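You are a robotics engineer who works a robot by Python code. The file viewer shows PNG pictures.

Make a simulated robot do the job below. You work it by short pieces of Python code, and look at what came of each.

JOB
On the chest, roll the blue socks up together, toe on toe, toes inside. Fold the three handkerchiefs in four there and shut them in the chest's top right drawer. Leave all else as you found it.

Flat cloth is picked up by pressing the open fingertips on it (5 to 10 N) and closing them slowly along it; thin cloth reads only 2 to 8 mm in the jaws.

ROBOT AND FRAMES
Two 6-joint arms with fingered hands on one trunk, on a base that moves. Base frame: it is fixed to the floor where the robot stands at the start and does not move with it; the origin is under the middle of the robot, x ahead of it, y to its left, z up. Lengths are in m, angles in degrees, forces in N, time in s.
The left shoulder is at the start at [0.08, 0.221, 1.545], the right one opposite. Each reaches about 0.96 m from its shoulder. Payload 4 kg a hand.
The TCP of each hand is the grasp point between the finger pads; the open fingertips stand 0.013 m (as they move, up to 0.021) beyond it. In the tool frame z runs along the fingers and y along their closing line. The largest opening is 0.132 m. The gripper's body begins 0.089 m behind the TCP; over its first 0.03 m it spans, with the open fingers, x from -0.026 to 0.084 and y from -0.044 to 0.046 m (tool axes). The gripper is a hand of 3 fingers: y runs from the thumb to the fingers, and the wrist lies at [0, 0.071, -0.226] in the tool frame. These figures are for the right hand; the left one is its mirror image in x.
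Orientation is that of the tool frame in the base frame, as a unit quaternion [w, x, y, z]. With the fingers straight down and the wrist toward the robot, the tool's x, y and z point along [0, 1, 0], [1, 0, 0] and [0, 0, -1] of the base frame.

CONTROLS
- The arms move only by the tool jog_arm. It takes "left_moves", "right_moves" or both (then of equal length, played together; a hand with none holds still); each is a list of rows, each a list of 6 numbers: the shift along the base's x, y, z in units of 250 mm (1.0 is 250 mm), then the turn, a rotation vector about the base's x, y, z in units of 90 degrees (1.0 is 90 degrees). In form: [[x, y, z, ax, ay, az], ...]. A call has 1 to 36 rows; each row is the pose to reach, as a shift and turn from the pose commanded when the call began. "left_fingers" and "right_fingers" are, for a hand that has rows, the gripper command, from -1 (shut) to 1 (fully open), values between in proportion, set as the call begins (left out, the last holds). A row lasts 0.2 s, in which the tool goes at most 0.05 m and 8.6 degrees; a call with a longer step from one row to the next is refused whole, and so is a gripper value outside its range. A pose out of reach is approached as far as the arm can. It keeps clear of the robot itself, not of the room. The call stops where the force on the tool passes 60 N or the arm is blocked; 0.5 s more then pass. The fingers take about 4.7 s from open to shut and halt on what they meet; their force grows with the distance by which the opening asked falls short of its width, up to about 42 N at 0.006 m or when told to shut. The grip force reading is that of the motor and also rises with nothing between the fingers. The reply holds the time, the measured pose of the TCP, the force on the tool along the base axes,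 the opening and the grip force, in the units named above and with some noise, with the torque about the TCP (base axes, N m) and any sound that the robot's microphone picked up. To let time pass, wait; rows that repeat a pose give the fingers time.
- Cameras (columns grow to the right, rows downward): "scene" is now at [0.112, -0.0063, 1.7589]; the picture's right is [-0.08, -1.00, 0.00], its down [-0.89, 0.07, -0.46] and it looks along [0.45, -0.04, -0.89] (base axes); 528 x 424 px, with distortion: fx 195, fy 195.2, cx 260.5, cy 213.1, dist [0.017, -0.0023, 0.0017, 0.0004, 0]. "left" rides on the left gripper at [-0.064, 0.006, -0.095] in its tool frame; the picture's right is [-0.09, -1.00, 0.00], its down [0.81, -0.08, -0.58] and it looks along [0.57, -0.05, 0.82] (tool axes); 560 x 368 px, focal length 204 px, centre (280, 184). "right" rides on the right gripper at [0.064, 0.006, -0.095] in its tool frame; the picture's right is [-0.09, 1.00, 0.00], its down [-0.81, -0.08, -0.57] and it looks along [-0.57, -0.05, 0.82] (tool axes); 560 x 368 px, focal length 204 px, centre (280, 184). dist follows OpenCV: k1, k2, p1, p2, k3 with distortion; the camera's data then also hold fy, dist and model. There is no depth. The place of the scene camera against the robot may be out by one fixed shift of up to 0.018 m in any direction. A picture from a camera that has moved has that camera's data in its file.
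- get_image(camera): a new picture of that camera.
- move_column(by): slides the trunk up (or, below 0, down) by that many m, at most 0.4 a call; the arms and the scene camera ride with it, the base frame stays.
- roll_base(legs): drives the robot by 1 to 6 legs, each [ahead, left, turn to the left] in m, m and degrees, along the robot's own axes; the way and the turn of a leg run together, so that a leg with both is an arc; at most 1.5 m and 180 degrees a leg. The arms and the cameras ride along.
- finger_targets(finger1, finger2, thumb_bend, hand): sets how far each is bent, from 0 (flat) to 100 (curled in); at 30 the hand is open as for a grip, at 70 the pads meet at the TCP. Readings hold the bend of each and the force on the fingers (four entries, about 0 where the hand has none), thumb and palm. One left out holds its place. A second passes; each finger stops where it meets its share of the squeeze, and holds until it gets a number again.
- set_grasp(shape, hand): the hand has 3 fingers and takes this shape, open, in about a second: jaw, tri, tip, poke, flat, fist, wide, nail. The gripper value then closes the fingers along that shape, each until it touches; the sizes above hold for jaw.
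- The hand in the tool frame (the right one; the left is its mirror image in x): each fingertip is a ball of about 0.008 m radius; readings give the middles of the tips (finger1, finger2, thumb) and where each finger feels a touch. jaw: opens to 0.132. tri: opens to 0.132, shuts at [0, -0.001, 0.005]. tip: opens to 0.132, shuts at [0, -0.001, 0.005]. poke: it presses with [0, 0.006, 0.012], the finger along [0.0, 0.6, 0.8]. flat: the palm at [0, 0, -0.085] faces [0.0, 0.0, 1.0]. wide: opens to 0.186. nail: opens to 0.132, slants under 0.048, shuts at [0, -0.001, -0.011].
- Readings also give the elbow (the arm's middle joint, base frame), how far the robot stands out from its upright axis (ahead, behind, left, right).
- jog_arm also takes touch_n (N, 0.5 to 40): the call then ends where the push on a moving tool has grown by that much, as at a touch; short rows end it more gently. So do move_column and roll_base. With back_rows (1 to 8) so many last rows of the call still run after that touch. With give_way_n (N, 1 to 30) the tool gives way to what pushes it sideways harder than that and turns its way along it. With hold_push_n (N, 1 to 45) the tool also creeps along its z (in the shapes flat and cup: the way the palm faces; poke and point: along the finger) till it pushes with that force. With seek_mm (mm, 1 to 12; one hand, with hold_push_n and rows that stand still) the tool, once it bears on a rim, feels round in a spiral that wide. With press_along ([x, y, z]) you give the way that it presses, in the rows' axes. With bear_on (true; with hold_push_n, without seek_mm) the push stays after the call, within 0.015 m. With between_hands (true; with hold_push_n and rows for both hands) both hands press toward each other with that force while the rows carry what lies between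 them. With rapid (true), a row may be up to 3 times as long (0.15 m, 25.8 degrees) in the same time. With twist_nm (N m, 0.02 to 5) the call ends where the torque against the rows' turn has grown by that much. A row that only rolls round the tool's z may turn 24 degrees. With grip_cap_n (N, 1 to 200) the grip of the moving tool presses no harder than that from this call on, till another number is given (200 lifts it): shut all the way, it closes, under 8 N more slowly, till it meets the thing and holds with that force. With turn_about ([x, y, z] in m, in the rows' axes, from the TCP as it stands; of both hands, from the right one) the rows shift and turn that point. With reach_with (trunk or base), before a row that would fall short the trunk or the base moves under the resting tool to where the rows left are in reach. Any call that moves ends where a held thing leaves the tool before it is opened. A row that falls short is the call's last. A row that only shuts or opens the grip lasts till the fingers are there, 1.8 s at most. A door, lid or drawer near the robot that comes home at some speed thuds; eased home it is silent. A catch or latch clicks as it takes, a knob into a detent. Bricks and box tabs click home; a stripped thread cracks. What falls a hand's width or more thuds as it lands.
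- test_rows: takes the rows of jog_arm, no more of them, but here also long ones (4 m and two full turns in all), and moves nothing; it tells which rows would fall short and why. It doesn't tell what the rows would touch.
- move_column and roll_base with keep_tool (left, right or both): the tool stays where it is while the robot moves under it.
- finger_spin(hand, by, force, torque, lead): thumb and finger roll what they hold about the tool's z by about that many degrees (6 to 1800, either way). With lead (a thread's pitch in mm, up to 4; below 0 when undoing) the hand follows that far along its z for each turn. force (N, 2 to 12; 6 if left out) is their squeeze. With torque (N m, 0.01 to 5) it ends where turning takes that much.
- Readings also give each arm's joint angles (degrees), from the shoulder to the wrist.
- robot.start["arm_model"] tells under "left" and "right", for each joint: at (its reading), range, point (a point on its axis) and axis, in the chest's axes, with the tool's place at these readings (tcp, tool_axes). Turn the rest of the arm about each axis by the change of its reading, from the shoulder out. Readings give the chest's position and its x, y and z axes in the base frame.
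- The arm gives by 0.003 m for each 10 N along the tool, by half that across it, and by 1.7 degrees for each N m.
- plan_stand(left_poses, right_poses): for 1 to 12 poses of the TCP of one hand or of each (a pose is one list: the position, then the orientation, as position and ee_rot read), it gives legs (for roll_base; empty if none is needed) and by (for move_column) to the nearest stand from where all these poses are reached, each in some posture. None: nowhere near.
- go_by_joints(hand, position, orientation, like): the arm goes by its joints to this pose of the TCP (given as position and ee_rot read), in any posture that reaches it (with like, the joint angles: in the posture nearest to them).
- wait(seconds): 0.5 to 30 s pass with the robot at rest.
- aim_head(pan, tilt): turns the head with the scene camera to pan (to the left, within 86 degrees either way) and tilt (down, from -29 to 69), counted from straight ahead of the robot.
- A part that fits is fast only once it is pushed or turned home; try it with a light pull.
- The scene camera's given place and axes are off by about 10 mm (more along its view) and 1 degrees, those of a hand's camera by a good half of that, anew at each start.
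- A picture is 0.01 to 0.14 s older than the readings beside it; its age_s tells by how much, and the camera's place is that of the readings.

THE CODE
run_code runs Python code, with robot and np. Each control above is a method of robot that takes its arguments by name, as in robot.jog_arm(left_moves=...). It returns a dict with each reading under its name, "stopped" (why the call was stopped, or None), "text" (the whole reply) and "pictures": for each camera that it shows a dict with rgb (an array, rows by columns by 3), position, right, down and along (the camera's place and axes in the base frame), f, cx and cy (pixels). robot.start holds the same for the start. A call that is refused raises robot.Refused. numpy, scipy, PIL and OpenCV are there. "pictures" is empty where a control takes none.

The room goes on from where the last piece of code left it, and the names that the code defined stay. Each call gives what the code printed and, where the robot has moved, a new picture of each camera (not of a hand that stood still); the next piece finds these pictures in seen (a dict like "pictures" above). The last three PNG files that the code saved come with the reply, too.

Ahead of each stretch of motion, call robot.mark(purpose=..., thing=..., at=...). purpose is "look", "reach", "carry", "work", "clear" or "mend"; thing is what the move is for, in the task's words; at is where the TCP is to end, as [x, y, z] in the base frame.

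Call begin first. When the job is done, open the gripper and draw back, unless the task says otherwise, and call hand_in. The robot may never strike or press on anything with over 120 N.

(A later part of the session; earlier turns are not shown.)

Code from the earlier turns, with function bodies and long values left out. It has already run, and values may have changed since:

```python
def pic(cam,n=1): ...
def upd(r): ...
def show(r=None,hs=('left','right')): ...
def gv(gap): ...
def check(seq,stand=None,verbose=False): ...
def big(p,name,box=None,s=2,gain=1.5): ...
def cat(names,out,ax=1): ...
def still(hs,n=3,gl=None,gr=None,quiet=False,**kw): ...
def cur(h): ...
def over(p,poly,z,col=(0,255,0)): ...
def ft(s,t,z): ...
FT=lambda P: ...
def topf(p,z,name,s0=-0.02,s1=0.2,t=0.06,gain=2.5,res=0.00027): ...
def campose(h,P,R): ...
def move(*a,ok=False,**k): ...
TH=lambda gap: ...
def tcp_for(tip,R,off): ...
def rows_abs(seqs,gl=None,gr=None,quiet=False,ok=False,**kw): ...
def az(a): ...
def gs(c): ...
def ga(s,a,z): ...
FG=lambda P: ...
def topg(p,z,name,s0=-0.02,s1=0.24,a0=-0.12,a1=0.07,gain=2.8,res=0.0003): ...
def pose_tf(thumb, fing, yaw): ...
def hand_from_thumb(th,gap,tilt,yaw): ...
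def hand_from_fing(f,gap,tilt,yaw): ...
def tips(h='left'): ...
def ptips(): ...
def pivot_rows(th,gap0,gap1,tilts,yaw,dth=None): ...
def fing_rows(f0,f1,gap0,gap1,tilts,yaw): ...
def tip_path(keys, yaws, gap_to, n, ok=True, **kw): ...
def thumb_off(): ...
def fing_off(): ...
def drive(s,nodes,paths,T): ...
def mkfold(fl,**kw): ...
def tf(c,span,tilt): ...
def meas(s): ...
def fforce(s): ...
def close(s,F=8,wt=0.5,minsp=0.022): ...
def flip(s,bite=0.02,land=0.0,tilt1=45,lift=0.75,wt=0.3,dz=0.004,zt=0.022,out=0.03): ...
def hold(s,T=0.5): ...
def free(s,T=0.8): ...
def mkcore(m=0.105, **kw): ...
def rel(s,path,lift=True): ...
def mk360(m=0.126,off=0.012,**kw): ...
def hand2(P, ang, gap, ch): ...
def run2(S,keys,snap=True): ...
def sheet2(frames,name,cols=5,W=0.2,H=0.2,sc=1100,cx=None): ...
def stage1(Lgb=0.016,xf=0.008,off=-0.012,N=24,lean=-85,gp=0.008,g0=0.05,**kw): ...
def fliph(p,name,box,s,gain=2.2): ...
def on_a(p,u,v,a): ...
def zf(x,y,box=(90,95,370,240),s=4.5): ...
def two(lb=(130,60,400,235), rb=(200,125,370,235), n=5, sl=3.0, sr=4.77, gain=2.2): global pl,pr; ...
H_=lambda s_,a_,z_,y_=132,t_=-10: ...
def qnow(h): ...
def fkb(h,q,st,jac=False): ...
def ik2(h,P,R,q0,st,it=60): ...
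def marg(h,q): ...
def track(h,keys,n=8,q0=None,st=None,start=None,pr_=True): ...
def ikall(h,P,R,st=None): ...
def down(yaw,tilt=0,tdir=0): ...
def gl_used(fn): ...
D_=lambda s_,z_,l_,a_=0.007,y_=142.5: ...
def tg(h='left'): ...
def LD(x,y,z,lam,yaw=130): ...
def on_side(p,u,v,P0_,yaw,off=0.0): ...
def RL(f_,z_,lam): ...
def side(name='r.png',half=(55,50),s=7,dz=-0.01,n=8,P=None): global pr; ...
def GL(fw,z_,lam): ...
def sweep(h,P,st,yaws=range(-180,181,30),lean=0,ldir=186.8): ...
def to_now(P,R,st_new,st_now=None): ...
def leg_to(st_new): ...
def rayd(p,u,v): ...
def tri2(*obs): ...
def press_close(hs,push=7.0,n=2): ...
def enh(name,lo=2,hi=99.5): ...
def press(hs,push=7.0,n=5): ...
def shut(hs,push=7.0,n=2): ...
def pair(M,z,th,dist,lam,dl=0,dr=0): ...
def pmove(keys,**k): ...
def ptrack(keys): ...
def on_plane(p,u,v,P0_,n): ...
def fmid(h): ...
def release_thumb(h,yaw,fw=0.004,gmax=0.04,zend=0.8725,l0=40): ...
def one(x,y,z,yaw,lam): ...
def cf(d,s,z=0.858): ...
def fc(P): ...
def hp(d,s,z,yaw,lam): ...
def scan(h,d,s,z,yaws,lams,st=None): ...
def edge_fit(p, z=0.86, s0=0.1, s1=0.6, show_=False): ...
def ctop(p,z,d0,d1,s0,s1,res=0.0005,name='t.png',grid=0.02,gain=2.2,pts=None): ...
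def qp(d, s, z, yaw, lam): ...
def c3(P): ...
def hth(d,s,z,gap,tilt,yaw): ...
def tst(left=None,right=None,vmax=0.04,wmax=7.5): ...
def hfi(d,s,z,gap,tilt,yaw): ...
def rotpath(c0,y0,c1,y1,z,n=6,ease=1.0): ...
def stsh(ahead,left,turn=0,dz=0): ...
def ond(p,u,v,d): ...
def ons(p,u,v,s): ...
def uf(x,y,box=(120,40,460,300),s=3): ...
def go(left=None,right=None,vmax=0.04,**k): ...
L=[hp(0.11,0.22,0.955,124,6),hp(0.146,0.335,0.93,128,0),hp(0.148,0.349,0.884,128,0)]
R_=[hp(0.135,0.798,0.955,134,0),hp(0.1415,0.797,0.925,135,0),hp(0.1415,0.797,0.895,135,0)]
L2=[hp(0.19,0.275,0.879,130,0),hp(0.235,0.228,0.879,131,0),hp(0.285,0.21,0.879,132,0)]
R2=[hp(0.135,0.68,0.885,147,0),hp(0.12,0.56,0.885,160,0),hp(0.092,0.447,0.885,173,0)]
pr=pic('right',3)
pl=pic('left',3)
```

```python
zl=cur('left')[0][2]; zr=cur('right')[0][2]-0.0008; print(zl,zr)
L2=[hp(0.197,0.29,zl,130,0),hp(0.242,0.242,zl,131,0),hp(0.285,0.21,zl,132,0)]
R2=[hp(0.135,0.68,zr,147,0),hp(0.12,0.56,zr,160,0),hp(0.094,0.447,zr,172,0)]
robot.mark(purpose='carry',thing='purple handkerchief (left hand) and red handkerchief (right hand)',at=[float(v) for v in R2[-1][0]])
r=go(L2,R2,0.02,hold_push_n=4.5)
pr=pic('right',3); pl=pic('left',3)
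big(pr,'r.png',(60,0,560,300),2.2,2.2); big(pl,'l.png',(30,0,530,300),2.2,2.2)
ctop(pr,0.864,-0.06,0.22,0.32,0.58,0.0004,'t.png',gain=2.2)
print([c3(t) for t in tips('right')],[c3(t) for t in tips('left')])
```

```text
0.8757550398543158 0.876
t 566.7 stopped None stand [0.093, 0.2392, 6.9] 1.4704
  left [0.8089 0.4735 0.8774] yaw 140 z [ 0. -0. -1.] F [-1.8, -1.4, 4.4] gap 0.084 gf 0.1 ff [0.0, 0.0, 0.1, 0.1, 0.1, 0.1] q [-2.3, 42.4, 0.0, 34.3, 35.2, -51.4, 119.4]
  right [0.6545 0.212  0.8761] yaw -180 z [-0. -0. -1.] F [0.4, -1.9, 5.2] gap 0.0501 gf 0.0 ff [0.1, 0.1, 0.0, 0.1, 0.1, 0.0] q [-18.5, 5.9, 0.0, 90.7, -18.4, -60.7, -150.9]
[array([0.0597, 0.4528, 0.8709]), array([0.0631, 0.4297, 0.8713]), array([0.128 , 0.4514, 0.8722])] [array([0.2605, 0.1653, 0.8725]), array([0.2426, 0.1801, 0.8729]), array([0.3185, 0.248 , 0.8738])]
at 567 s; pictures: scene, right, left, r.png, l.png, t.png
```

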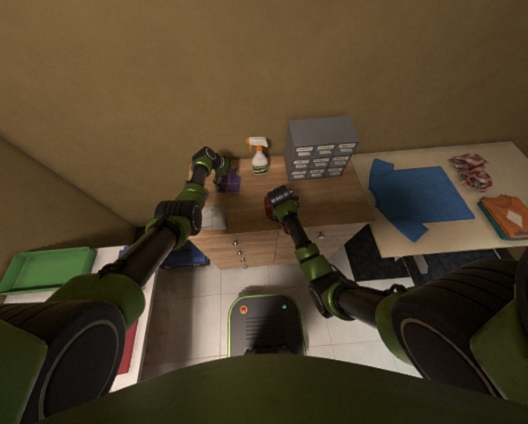

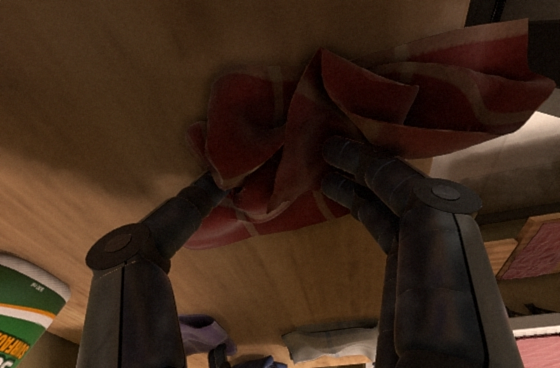

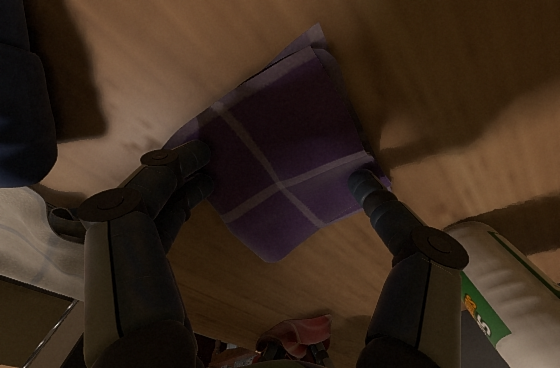

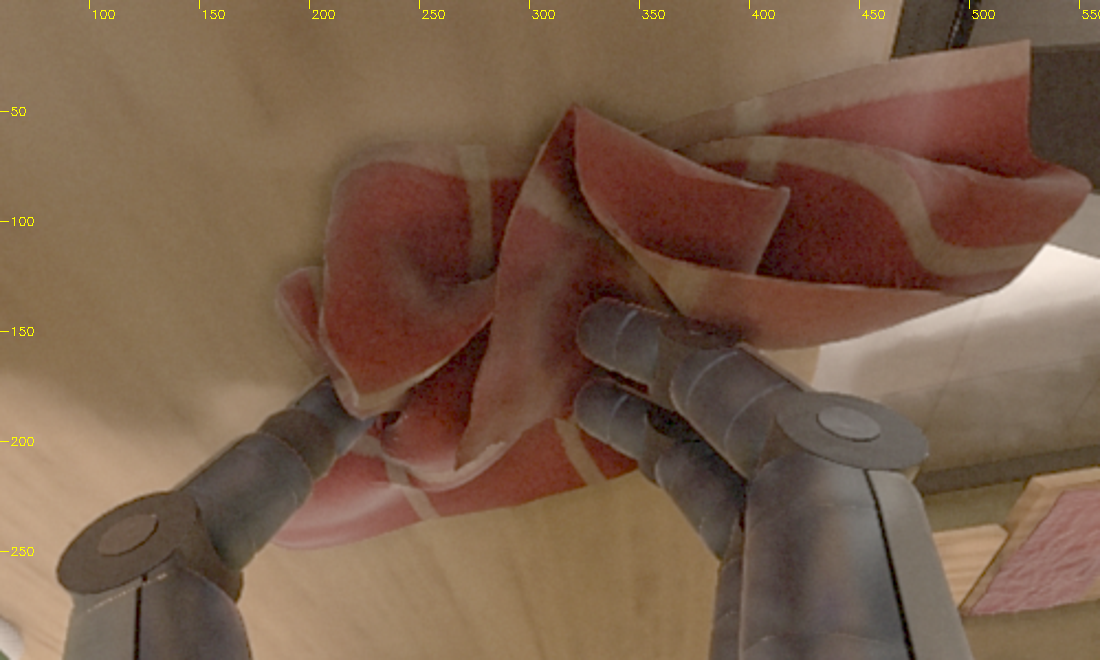

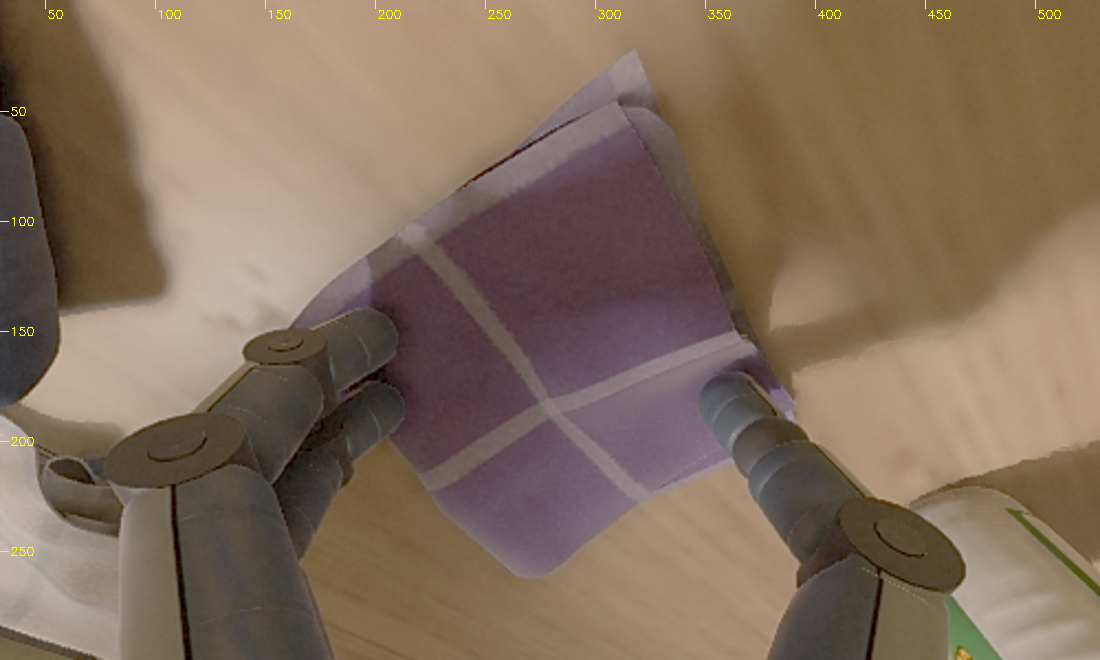

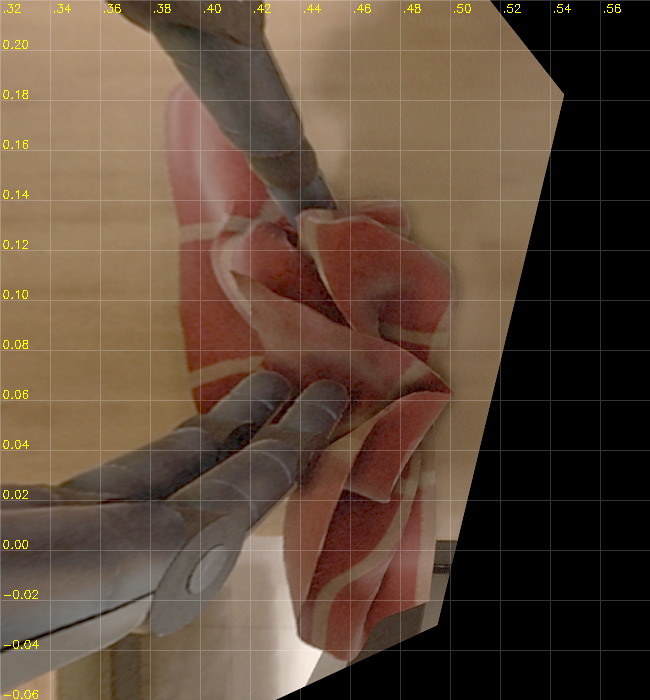

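```python
L=[hp(0.283,0.21,0.915,132,0),hp(0.22,0.225,0.965,135,4),hp(0.14,0.27,0.975,138,8),hp(0.11,0.30,0.965,140,8)]
R_=[hp(0.092,0.448,0.925,172,0),qp(0.02,0.47,0.95,176,30),qp(-0.05,0.486,0.905,178,56),qp(-0.045,0.488,0.865,178,70)]
print(tst(L,R_))
o=track('right',R_)
```

```text
every row is in reach
   right [0.653 0.21  0.925] [ -18    6   98  -17  -68 -154] err 0.000 dq 1 margin 18 elbow [0.27 0.06 1.1 ] wrist [0.58 0.21 1.15]
   right [0.582 0.178 0.954] [ -26  -21  118  -45  -39 -132] err 0.000 dq 6 margin 19 elbow [ 0.12 -0.02  1.11] wrist [0.41 0.16 1.11]
   right [0.514 0.151 0.908] [ -41  -34  102 -119  -49  -55] err 0.000 dq 12 margin 29 elbow [ 0.09 -0.1   1.14] wrist [0.29 0.13 0.98]
   right [0.518 0.15  0.867] [ -42  -25   78 -137  -70  -35] err 0.000 dq 3 margin 27 elbow [ 0.12 -0.06  1.12] wrist [0.28 0.12 0.88]
at 567 s; pictures: scene
```

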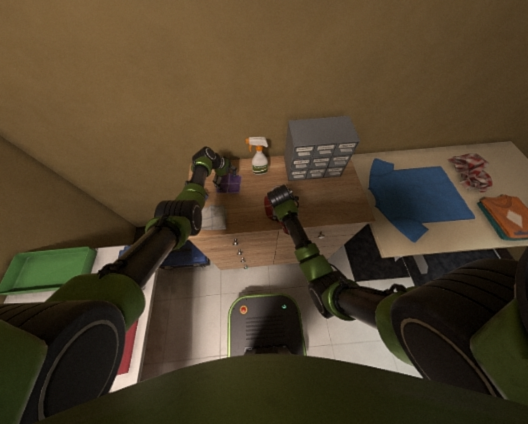

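```python
robot.mark(purpose='reach',thing='red handkerchief (flat corner)',at=[float(v) for v in R_[-1][0]])
r=go(L,R_,0.04,gr=0.04)
pr=pic('right',4); pl=pic('left',4); red2=(pr,pl)
fliph(pr,'r.png',(140,20,420,260),4,2.2); big(pl,'l.png',(150,100,450,340),3.5,2.2)
ctop(pl,0.868,-0.06,0.22,0.32,0.58,0.0004,'t.png',gain=2.2)
print([c3(t) for t in tips('right')],[c3(t) for t in tips('left')])
```

```text
t 570.5 stopped None stand [0.093, 0.2392, 6.9] 1.4703
  left [0.6491 0.3591 0.965 ] yaw 148 z [ 0.12 -0.07 -0.99] F [-0.5, 0.1, -0.2] gap 0.0843 gf 0.0 ff [0.0, 0.0, 0.0, 0.1, 0.0, 0.0] q [-14.9, 6.5, 0.0, 102.8, 19.3, -64.7, 155.1]
  right [0.5188 0.1492 0.8659] yaw -173 z [ 0.93  0.1  -0.34] F [1.1, 0.9, 0.5] gap 0.0395 gf 0.0 ff [0.0, 0.0, 0.1, 0.1, 0.1, 0.1] q [-41.5, -25.3, 0.0, 77.7, -138.2, -69.9, -34.5]
[array([-0.0547,  0.5005,  0.839 ]), array([-0.0537,  0.4762,  0.8381]), array([-0.0356,  0.4894,  0.892 ])] [array([0.0806, 0.2601, 0.9532]), array([0.0649, 0.2777, 0.9527]), array([0.149 , 0.3329, 0.9686])]
at 570 s; pictures: scene, right, left, r.png, l.png, t.png
```

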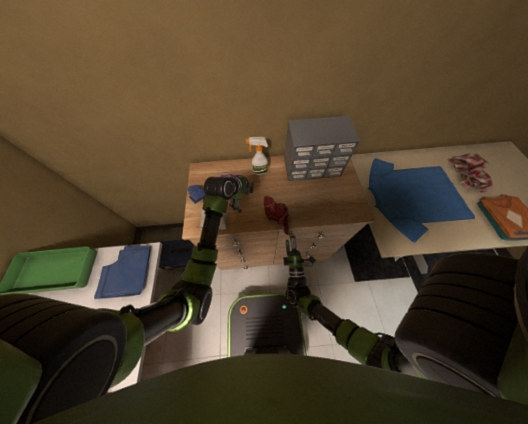

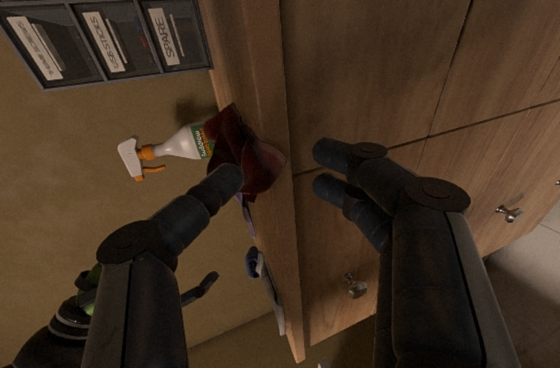

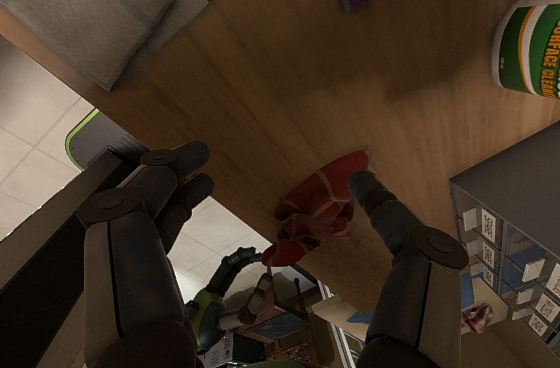

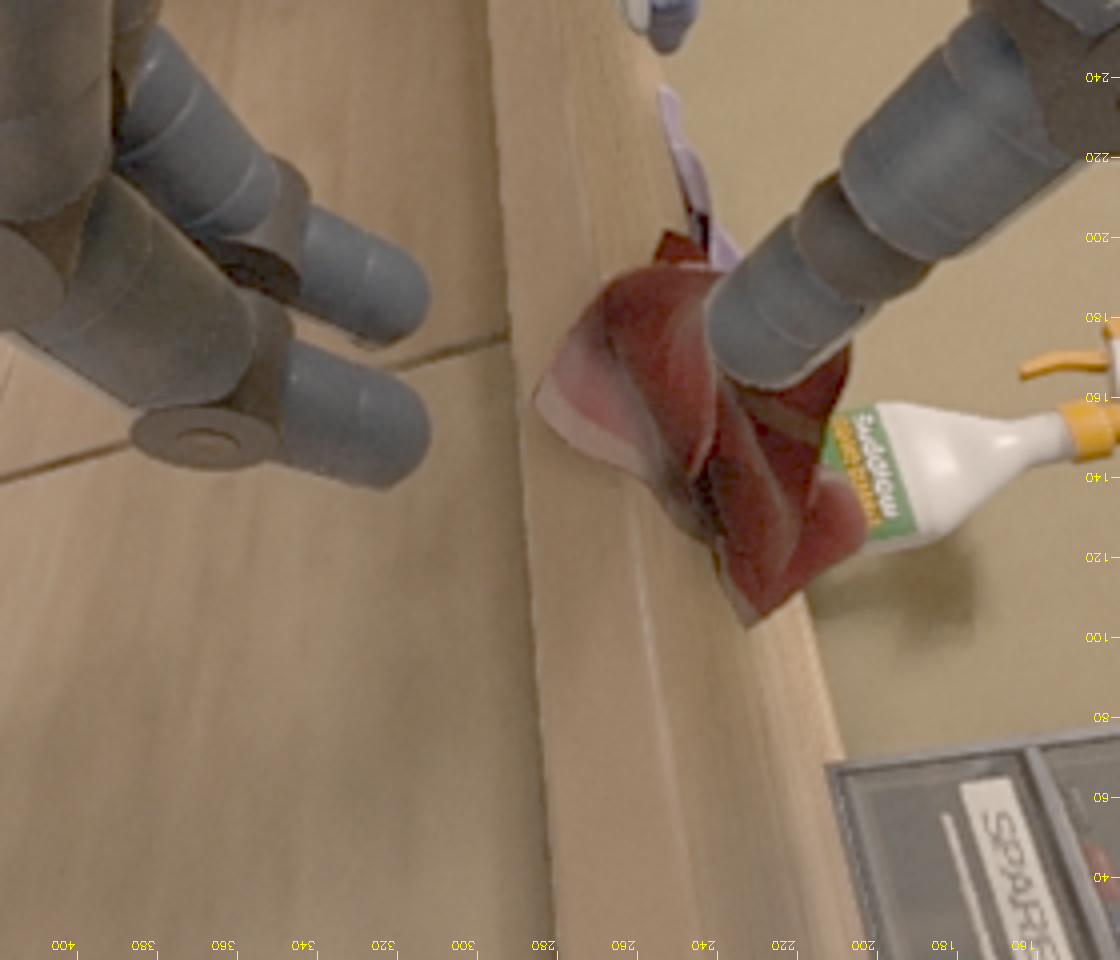

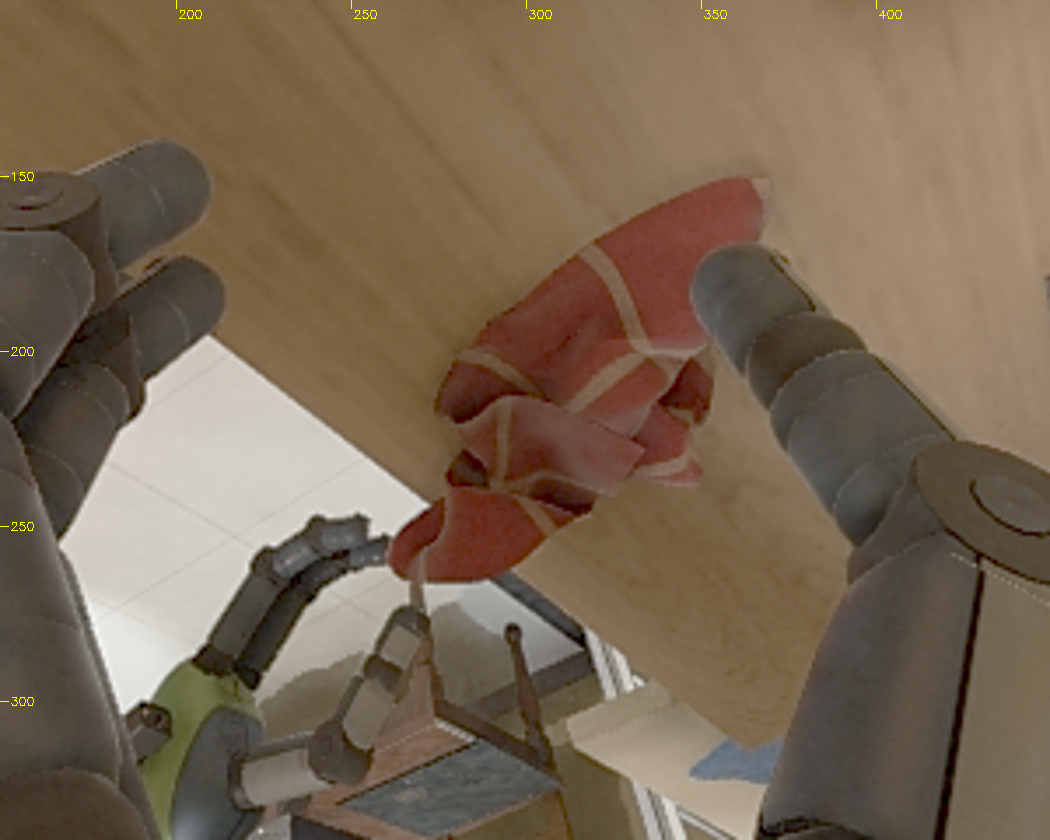

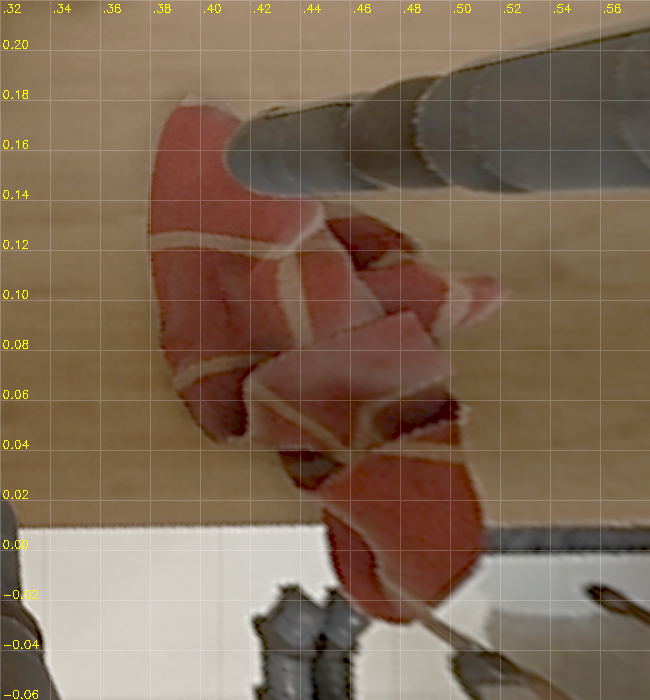

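```python
pr,pl=red2
B=(140,20,420,260)
for nm,xy in [('tip',(535,400)),('edgeC at edge',(650,480)),('hemA 1',(600,295)),('hemA 2',(640,268)),('ruffle fold',(715,440)),('ruffle fold2',(695,475))]:
    u,v=uf(*xy,box=B,s=4); print(nm,round(u,1),round(v,1),[ons(pr,u,v,s) for s in (0.465,0.475,0.485,0.492)])
pr=pic('right',8); fliph(pr,'r.png',(190,90,300,210),8,2.6); enh('r.png',1,99.9)
pl=pic('left',8); big(pl,'l.png',(245,135,385,280),7,2.2); enh('l.png',1,99)
ps=pic('scene',8); big(ps,'s.png',(250,185,310,245),14,1.8)
red2=(pr,pl,ps)
```

```text
tip 285.8 159.5 [array([0.0156, 0.465 , 0.8392]), array([-0.0034,  0.475 ,  0.8455]), array([-0.0224,  0.485 ,  0.8519]), array([-0.0356,  0.492 ,  0.8564])]
edgeC at edge 257.0 139.5 [array([0.0802, 0.465 , 0.8498]), array([0.0535, 0.475 , 0.8549]), array([0.0268, 0.485 , 0.86  ]), array([0.0081, 0.492 , 0.8636])]
hemA 1 269.5 185.8 [array([-0.0184,  0.465 ,  0.8652]), array([-0.0333,  0.475 ,  0.8684]), array([-0.0482,  0.485 ,  0.8717]), array([-0.0586,  0.492 ,  0.874 ])]
hemA 2 259.5 192.5 [array([-0.0233,  0.465 ,  0.8742]), array([-0.0376,  0.475 ,  0.8764]), array([-0.0519,  0.485 ,  0.8786]), array([-0.0619,  0.492 ,  0.8801])]
ruffle fold 240.8 149.5 [array([0.0619, 0.465 , 0.8722]), array([0.0374, 0.475 , 0.8746]), array([0.0129, 0.485 , 0.877 ]), array([-0.0043,  0.492 ,  0.8787])]
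ruffle fold2 245.8 140.8 [array([0.0841, 0.465 , 0.8623]), array([0.0569, 0.475 , 0.8659]), array([0.0297, 0.485 , 0.8695]), array([0.0107, 0.492 , 0.872 ])]
at 570 s; pictures: r.png, l.png, s.png
```

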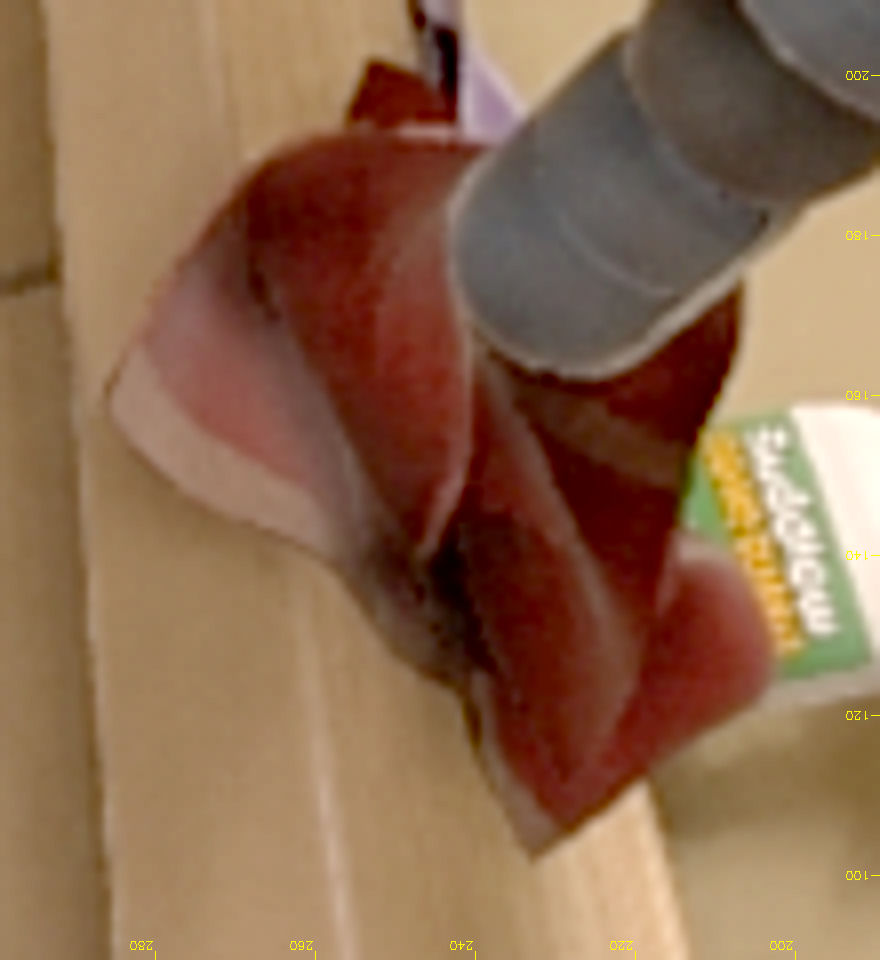

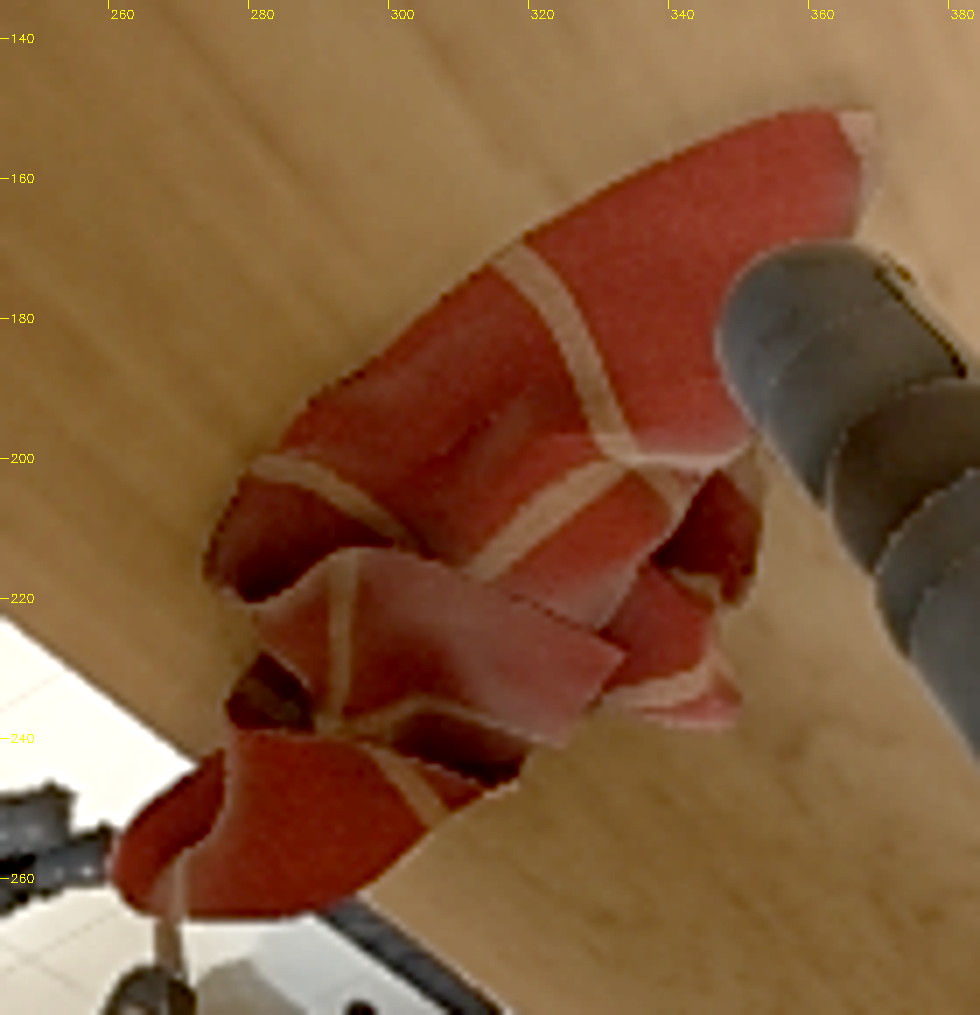

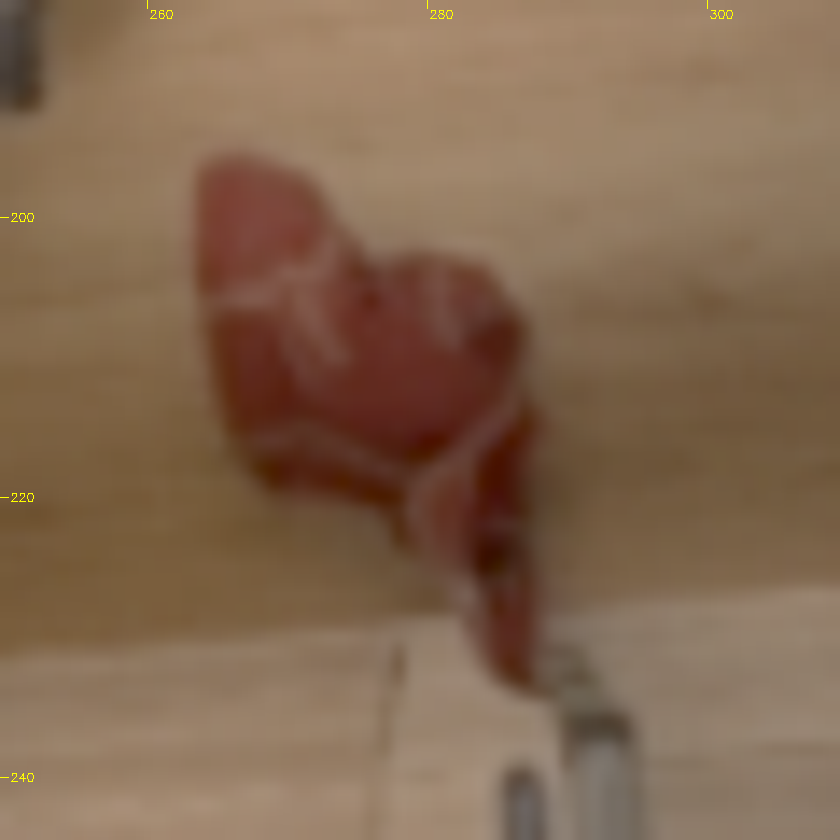

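```python
rowsd=[(-0.039,0.858),(-0.029,0.855),(-0.019,0.854),(-0.012,0.854),(-0.010,0.855),(-0.0095,0.856),(-0.010,0.857),(-0.011,0.858),(-0.011,0.858),(-0.011,0.858)]
seq=[qp(d,0.484,z,178,70) for d,z in rowsd]
robot.mark(purpose='reach',thing='red handkerchief (flat corner)',at=[float(v) for v in seq[-1][0]])
r=rows_abs({'right':seq},gr=0.0)
pr=pic('right',4); fliph(pr,'r.png',(190,90,360,240),6,2.6)
pl=pic('left',4); big(pl,'l.png',(235,135,385,290),6,2.2)
print([c3(t) for t in tips('right')])
```

```text
t 573.1 stopped None stand [0.093, 0.2392, 6.9] 1.4704
  right [0.5512 0.1578 0.8597] yaw -173 z [ 0.94  0.11 -0.34] F [-0.4, 0.6, 3.0] gap 0.0 gf 20.0 ff [0.1, 0.1, 0.1, 0.1, 0.0, 0.1] q [-34.4, -20.9, 0.0, 73.8, -144.3, -66.1, -30.0]
[array([-0.0143,  0.4973,  0.8607]), array([-0.0112,  0.4729,  0.8566]), array([-0.0108,  0.4857,  0.8661])]
at 573 s; pictures: scene, right, r.png, l.png
```

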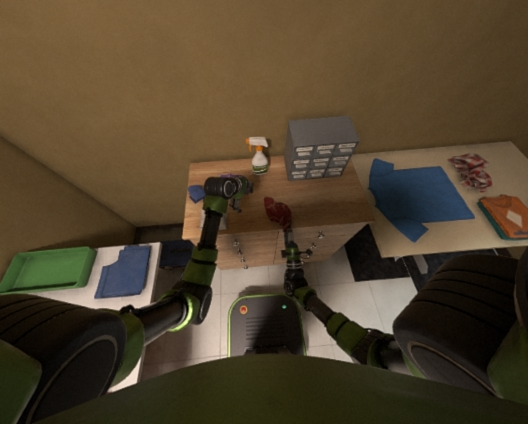

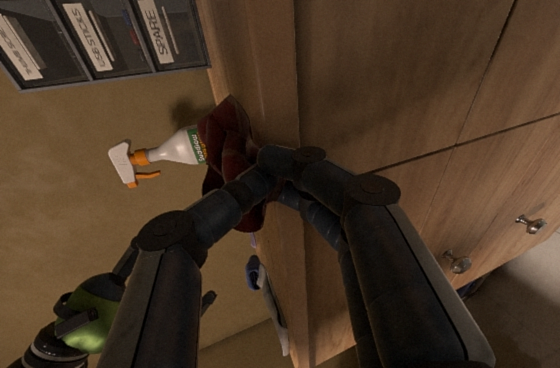

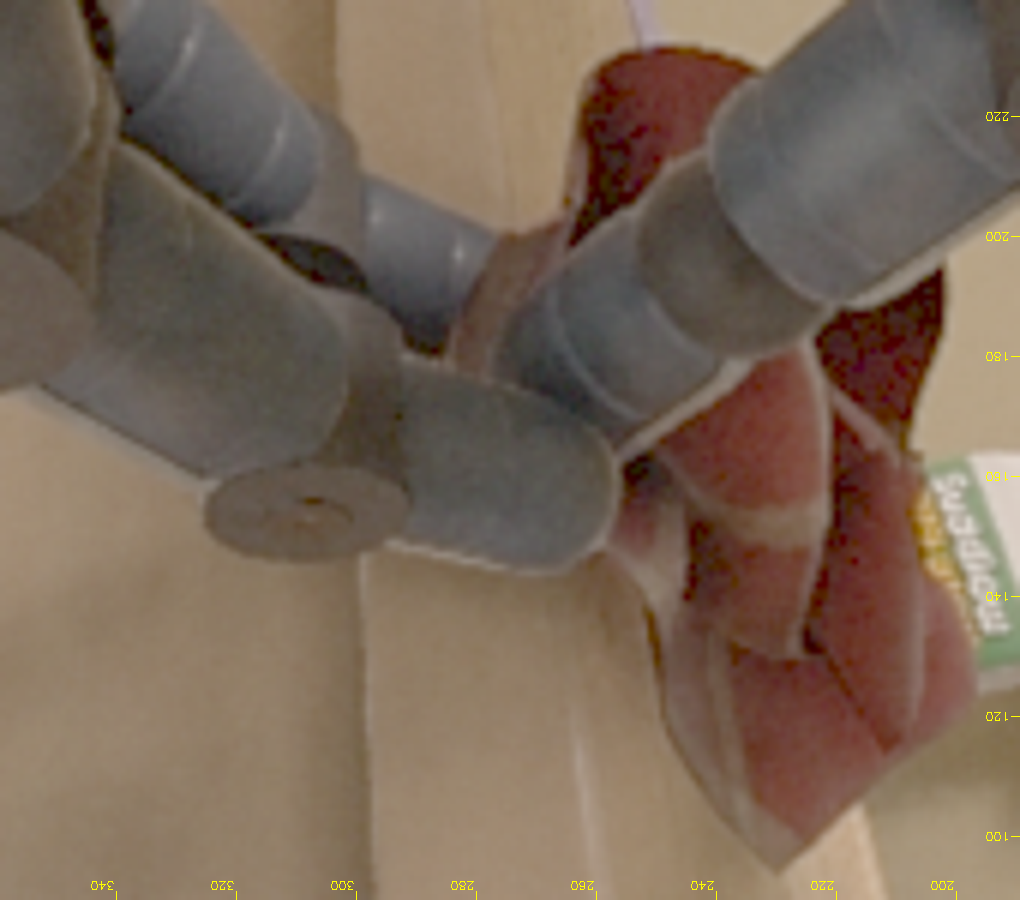

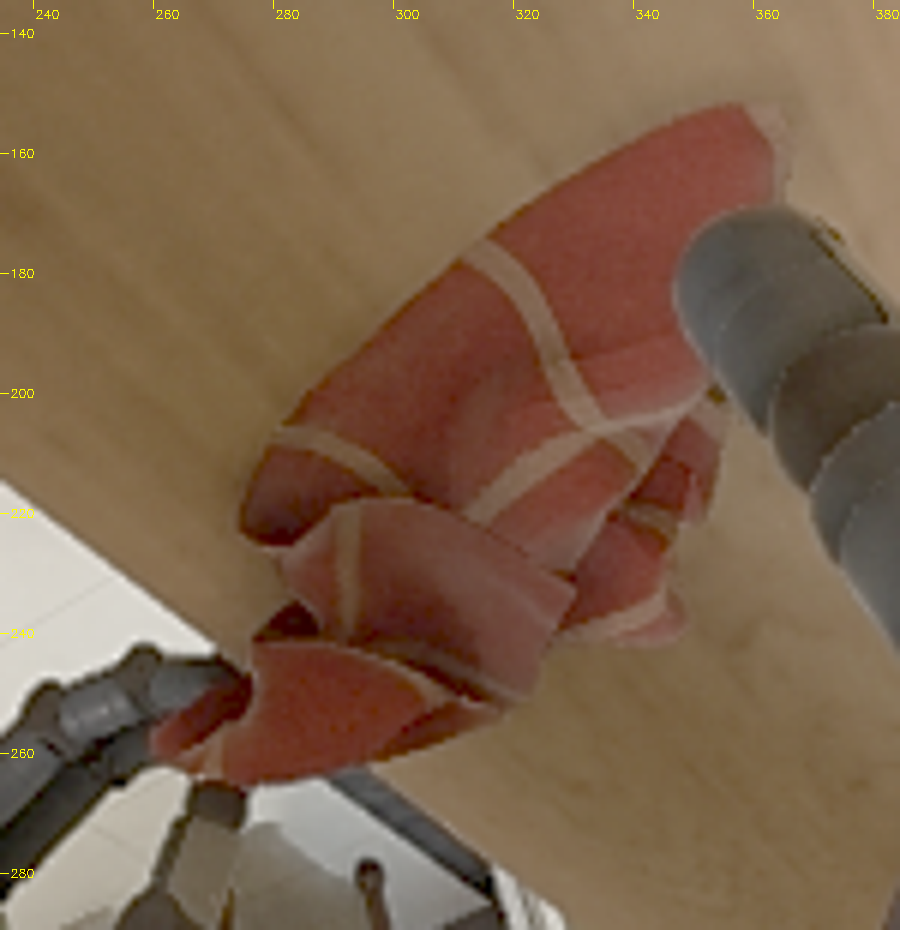

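```python
K=[qp(-0.014,0.484,0.885,178,66),qp(0.02,0.48,0.98,178,50),qp(0.06,0.47,1.10,178,36)]
K2=[qp(0.07,0.46,1.22,178,30)]
print(tst(None,K+K2)); o=track('right',K+K2)
robot.mark(purpose='work',thing='red handkerchief (open it out)',at=[float(v) for v in K[-1][0]])
r=go(None,K,0.035)
pr=pic('right',4); fliph(pr,'r.png',(130,20,430,280),3.5,2.6)
pl=pic('left',4); big(pl,'l.png',(200,130,460,368),4,2.2)
ps=pic('scene',4); big(ps,'s.png',(230,160,330,260),9,1.8)
```

```text
every row is in reach
   right [0.548 0.159 0.887] [ -35  -25   86 -138  -57  -37] err 0.000 dq 2 margin 21 elbow [ 0.11 -0.05  1.12] wrist [0.31 0.13 0.91]
   right [0.582 0.167 0.983] [-27 -28 116 -93 -28 -87] err 0.000 dq 11 margin 28 elbow [ 0.08 -0.05  1.12] wrist [0.37 0.14 1.07]
   right [0.621 0.183 1.104] [ -23  -13  134  -29  -51 -154] err 0.000 dq 12 margin 13 elbow [0.16 0.01 1.1 ] wrist [0.43 0.16 1.25]
   right [0.63  0.195 1.224] [ -22    8  142  -22  -83 -169] err 0.000 dq 4 margin 3 elbow [0.28 0.08 1.11] wrist [0.46 0.18 1.38]
t 575.5 stopped None stand [0.093, 0.2392, 6.9] 1.4703
  right [0.6216 0.1827 1.103 ] yaw -173 z [ 0.59  0.06 -0.8 ] F [0.5, 0.2, -0.1] gap 0.0 gf 20.0 ff [0.0, 0.1, 0.1, 0.0, 0.0, 0.0] q [-22.8, -13.3, 0.0, 134.8, -29.9, -50.2, -154.3]
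at 577 s; pictures: scene, right, r.png, l.png, s.png
```

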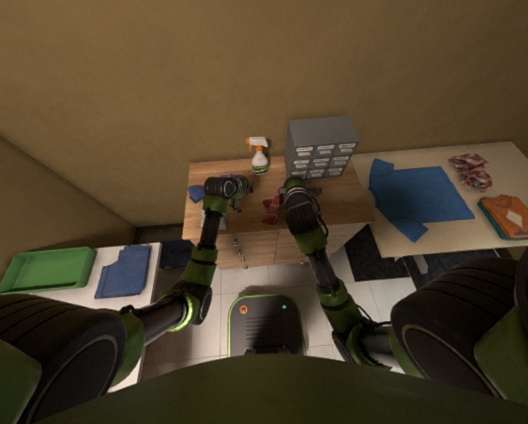

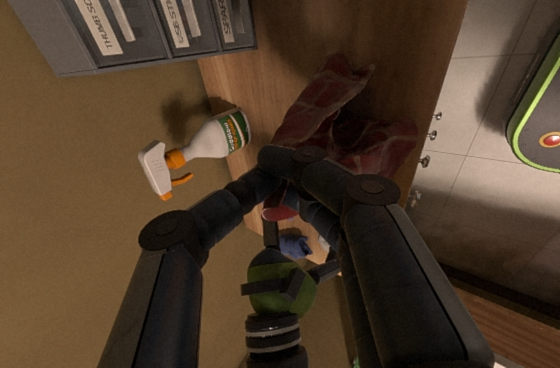

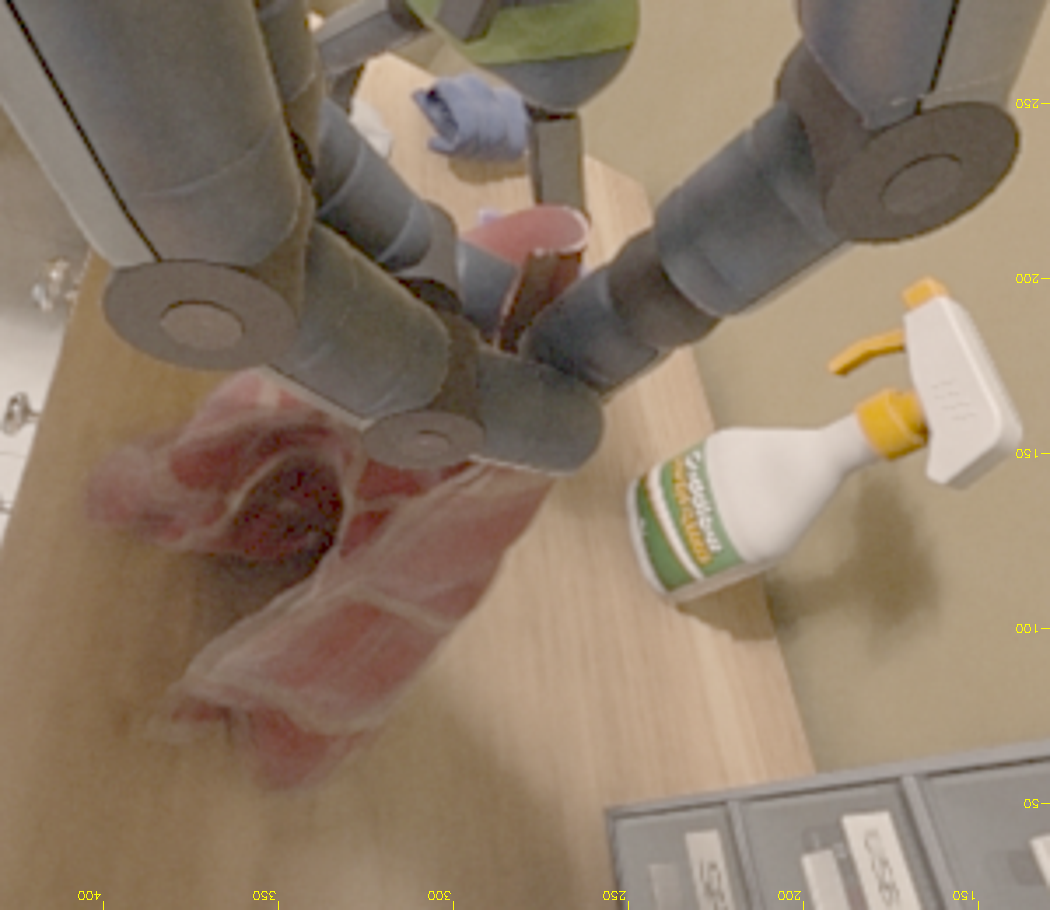

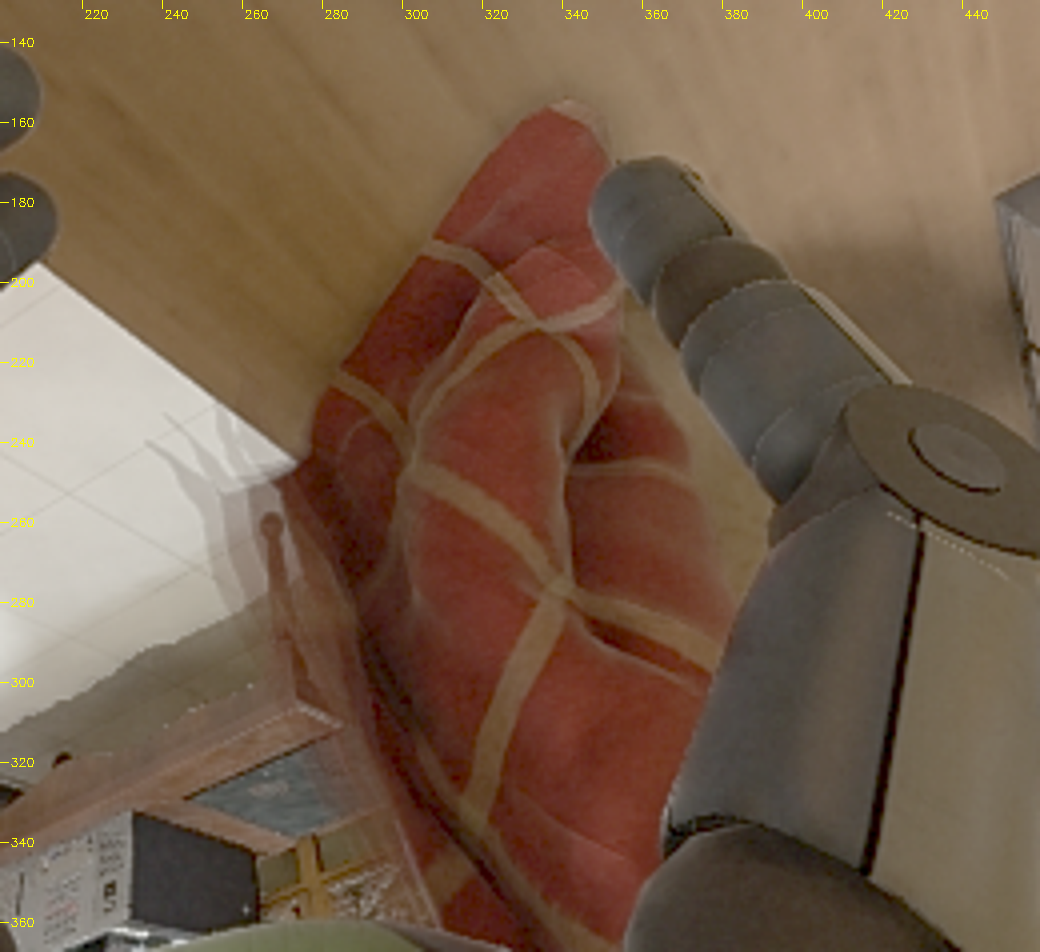

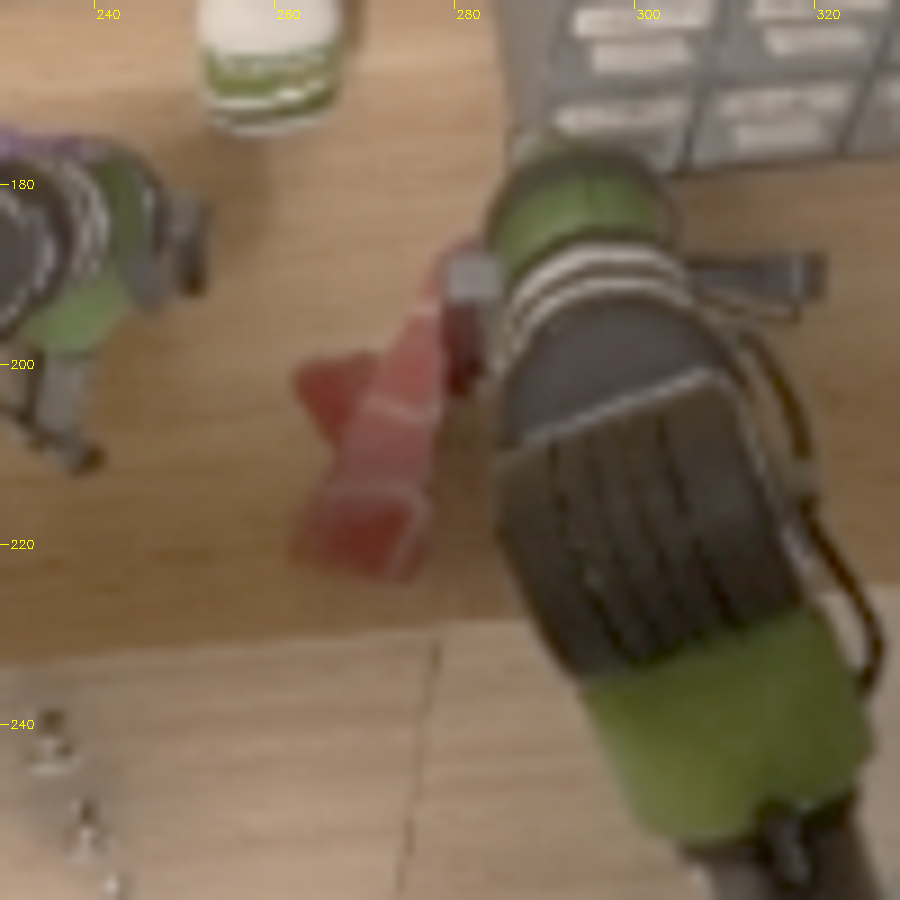

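```python
upd(robot.wait(seconds=1.5))
pr=pic('right',3); fliph(pr,'r.png',(250,30,440,200),6,2.6); enh('r.png',1,99.5)
pl=pic('left',3); big(pl,'l.png',(200,130,460,368),4,2.2)
ps=pic('scene',4); big(ps,'s.png',(240,170,320,240),12,1.8)
red3=(pr,pl,ps)
```

```text
at 580 s; pictures: scene, r.png, l.png, s.png
```

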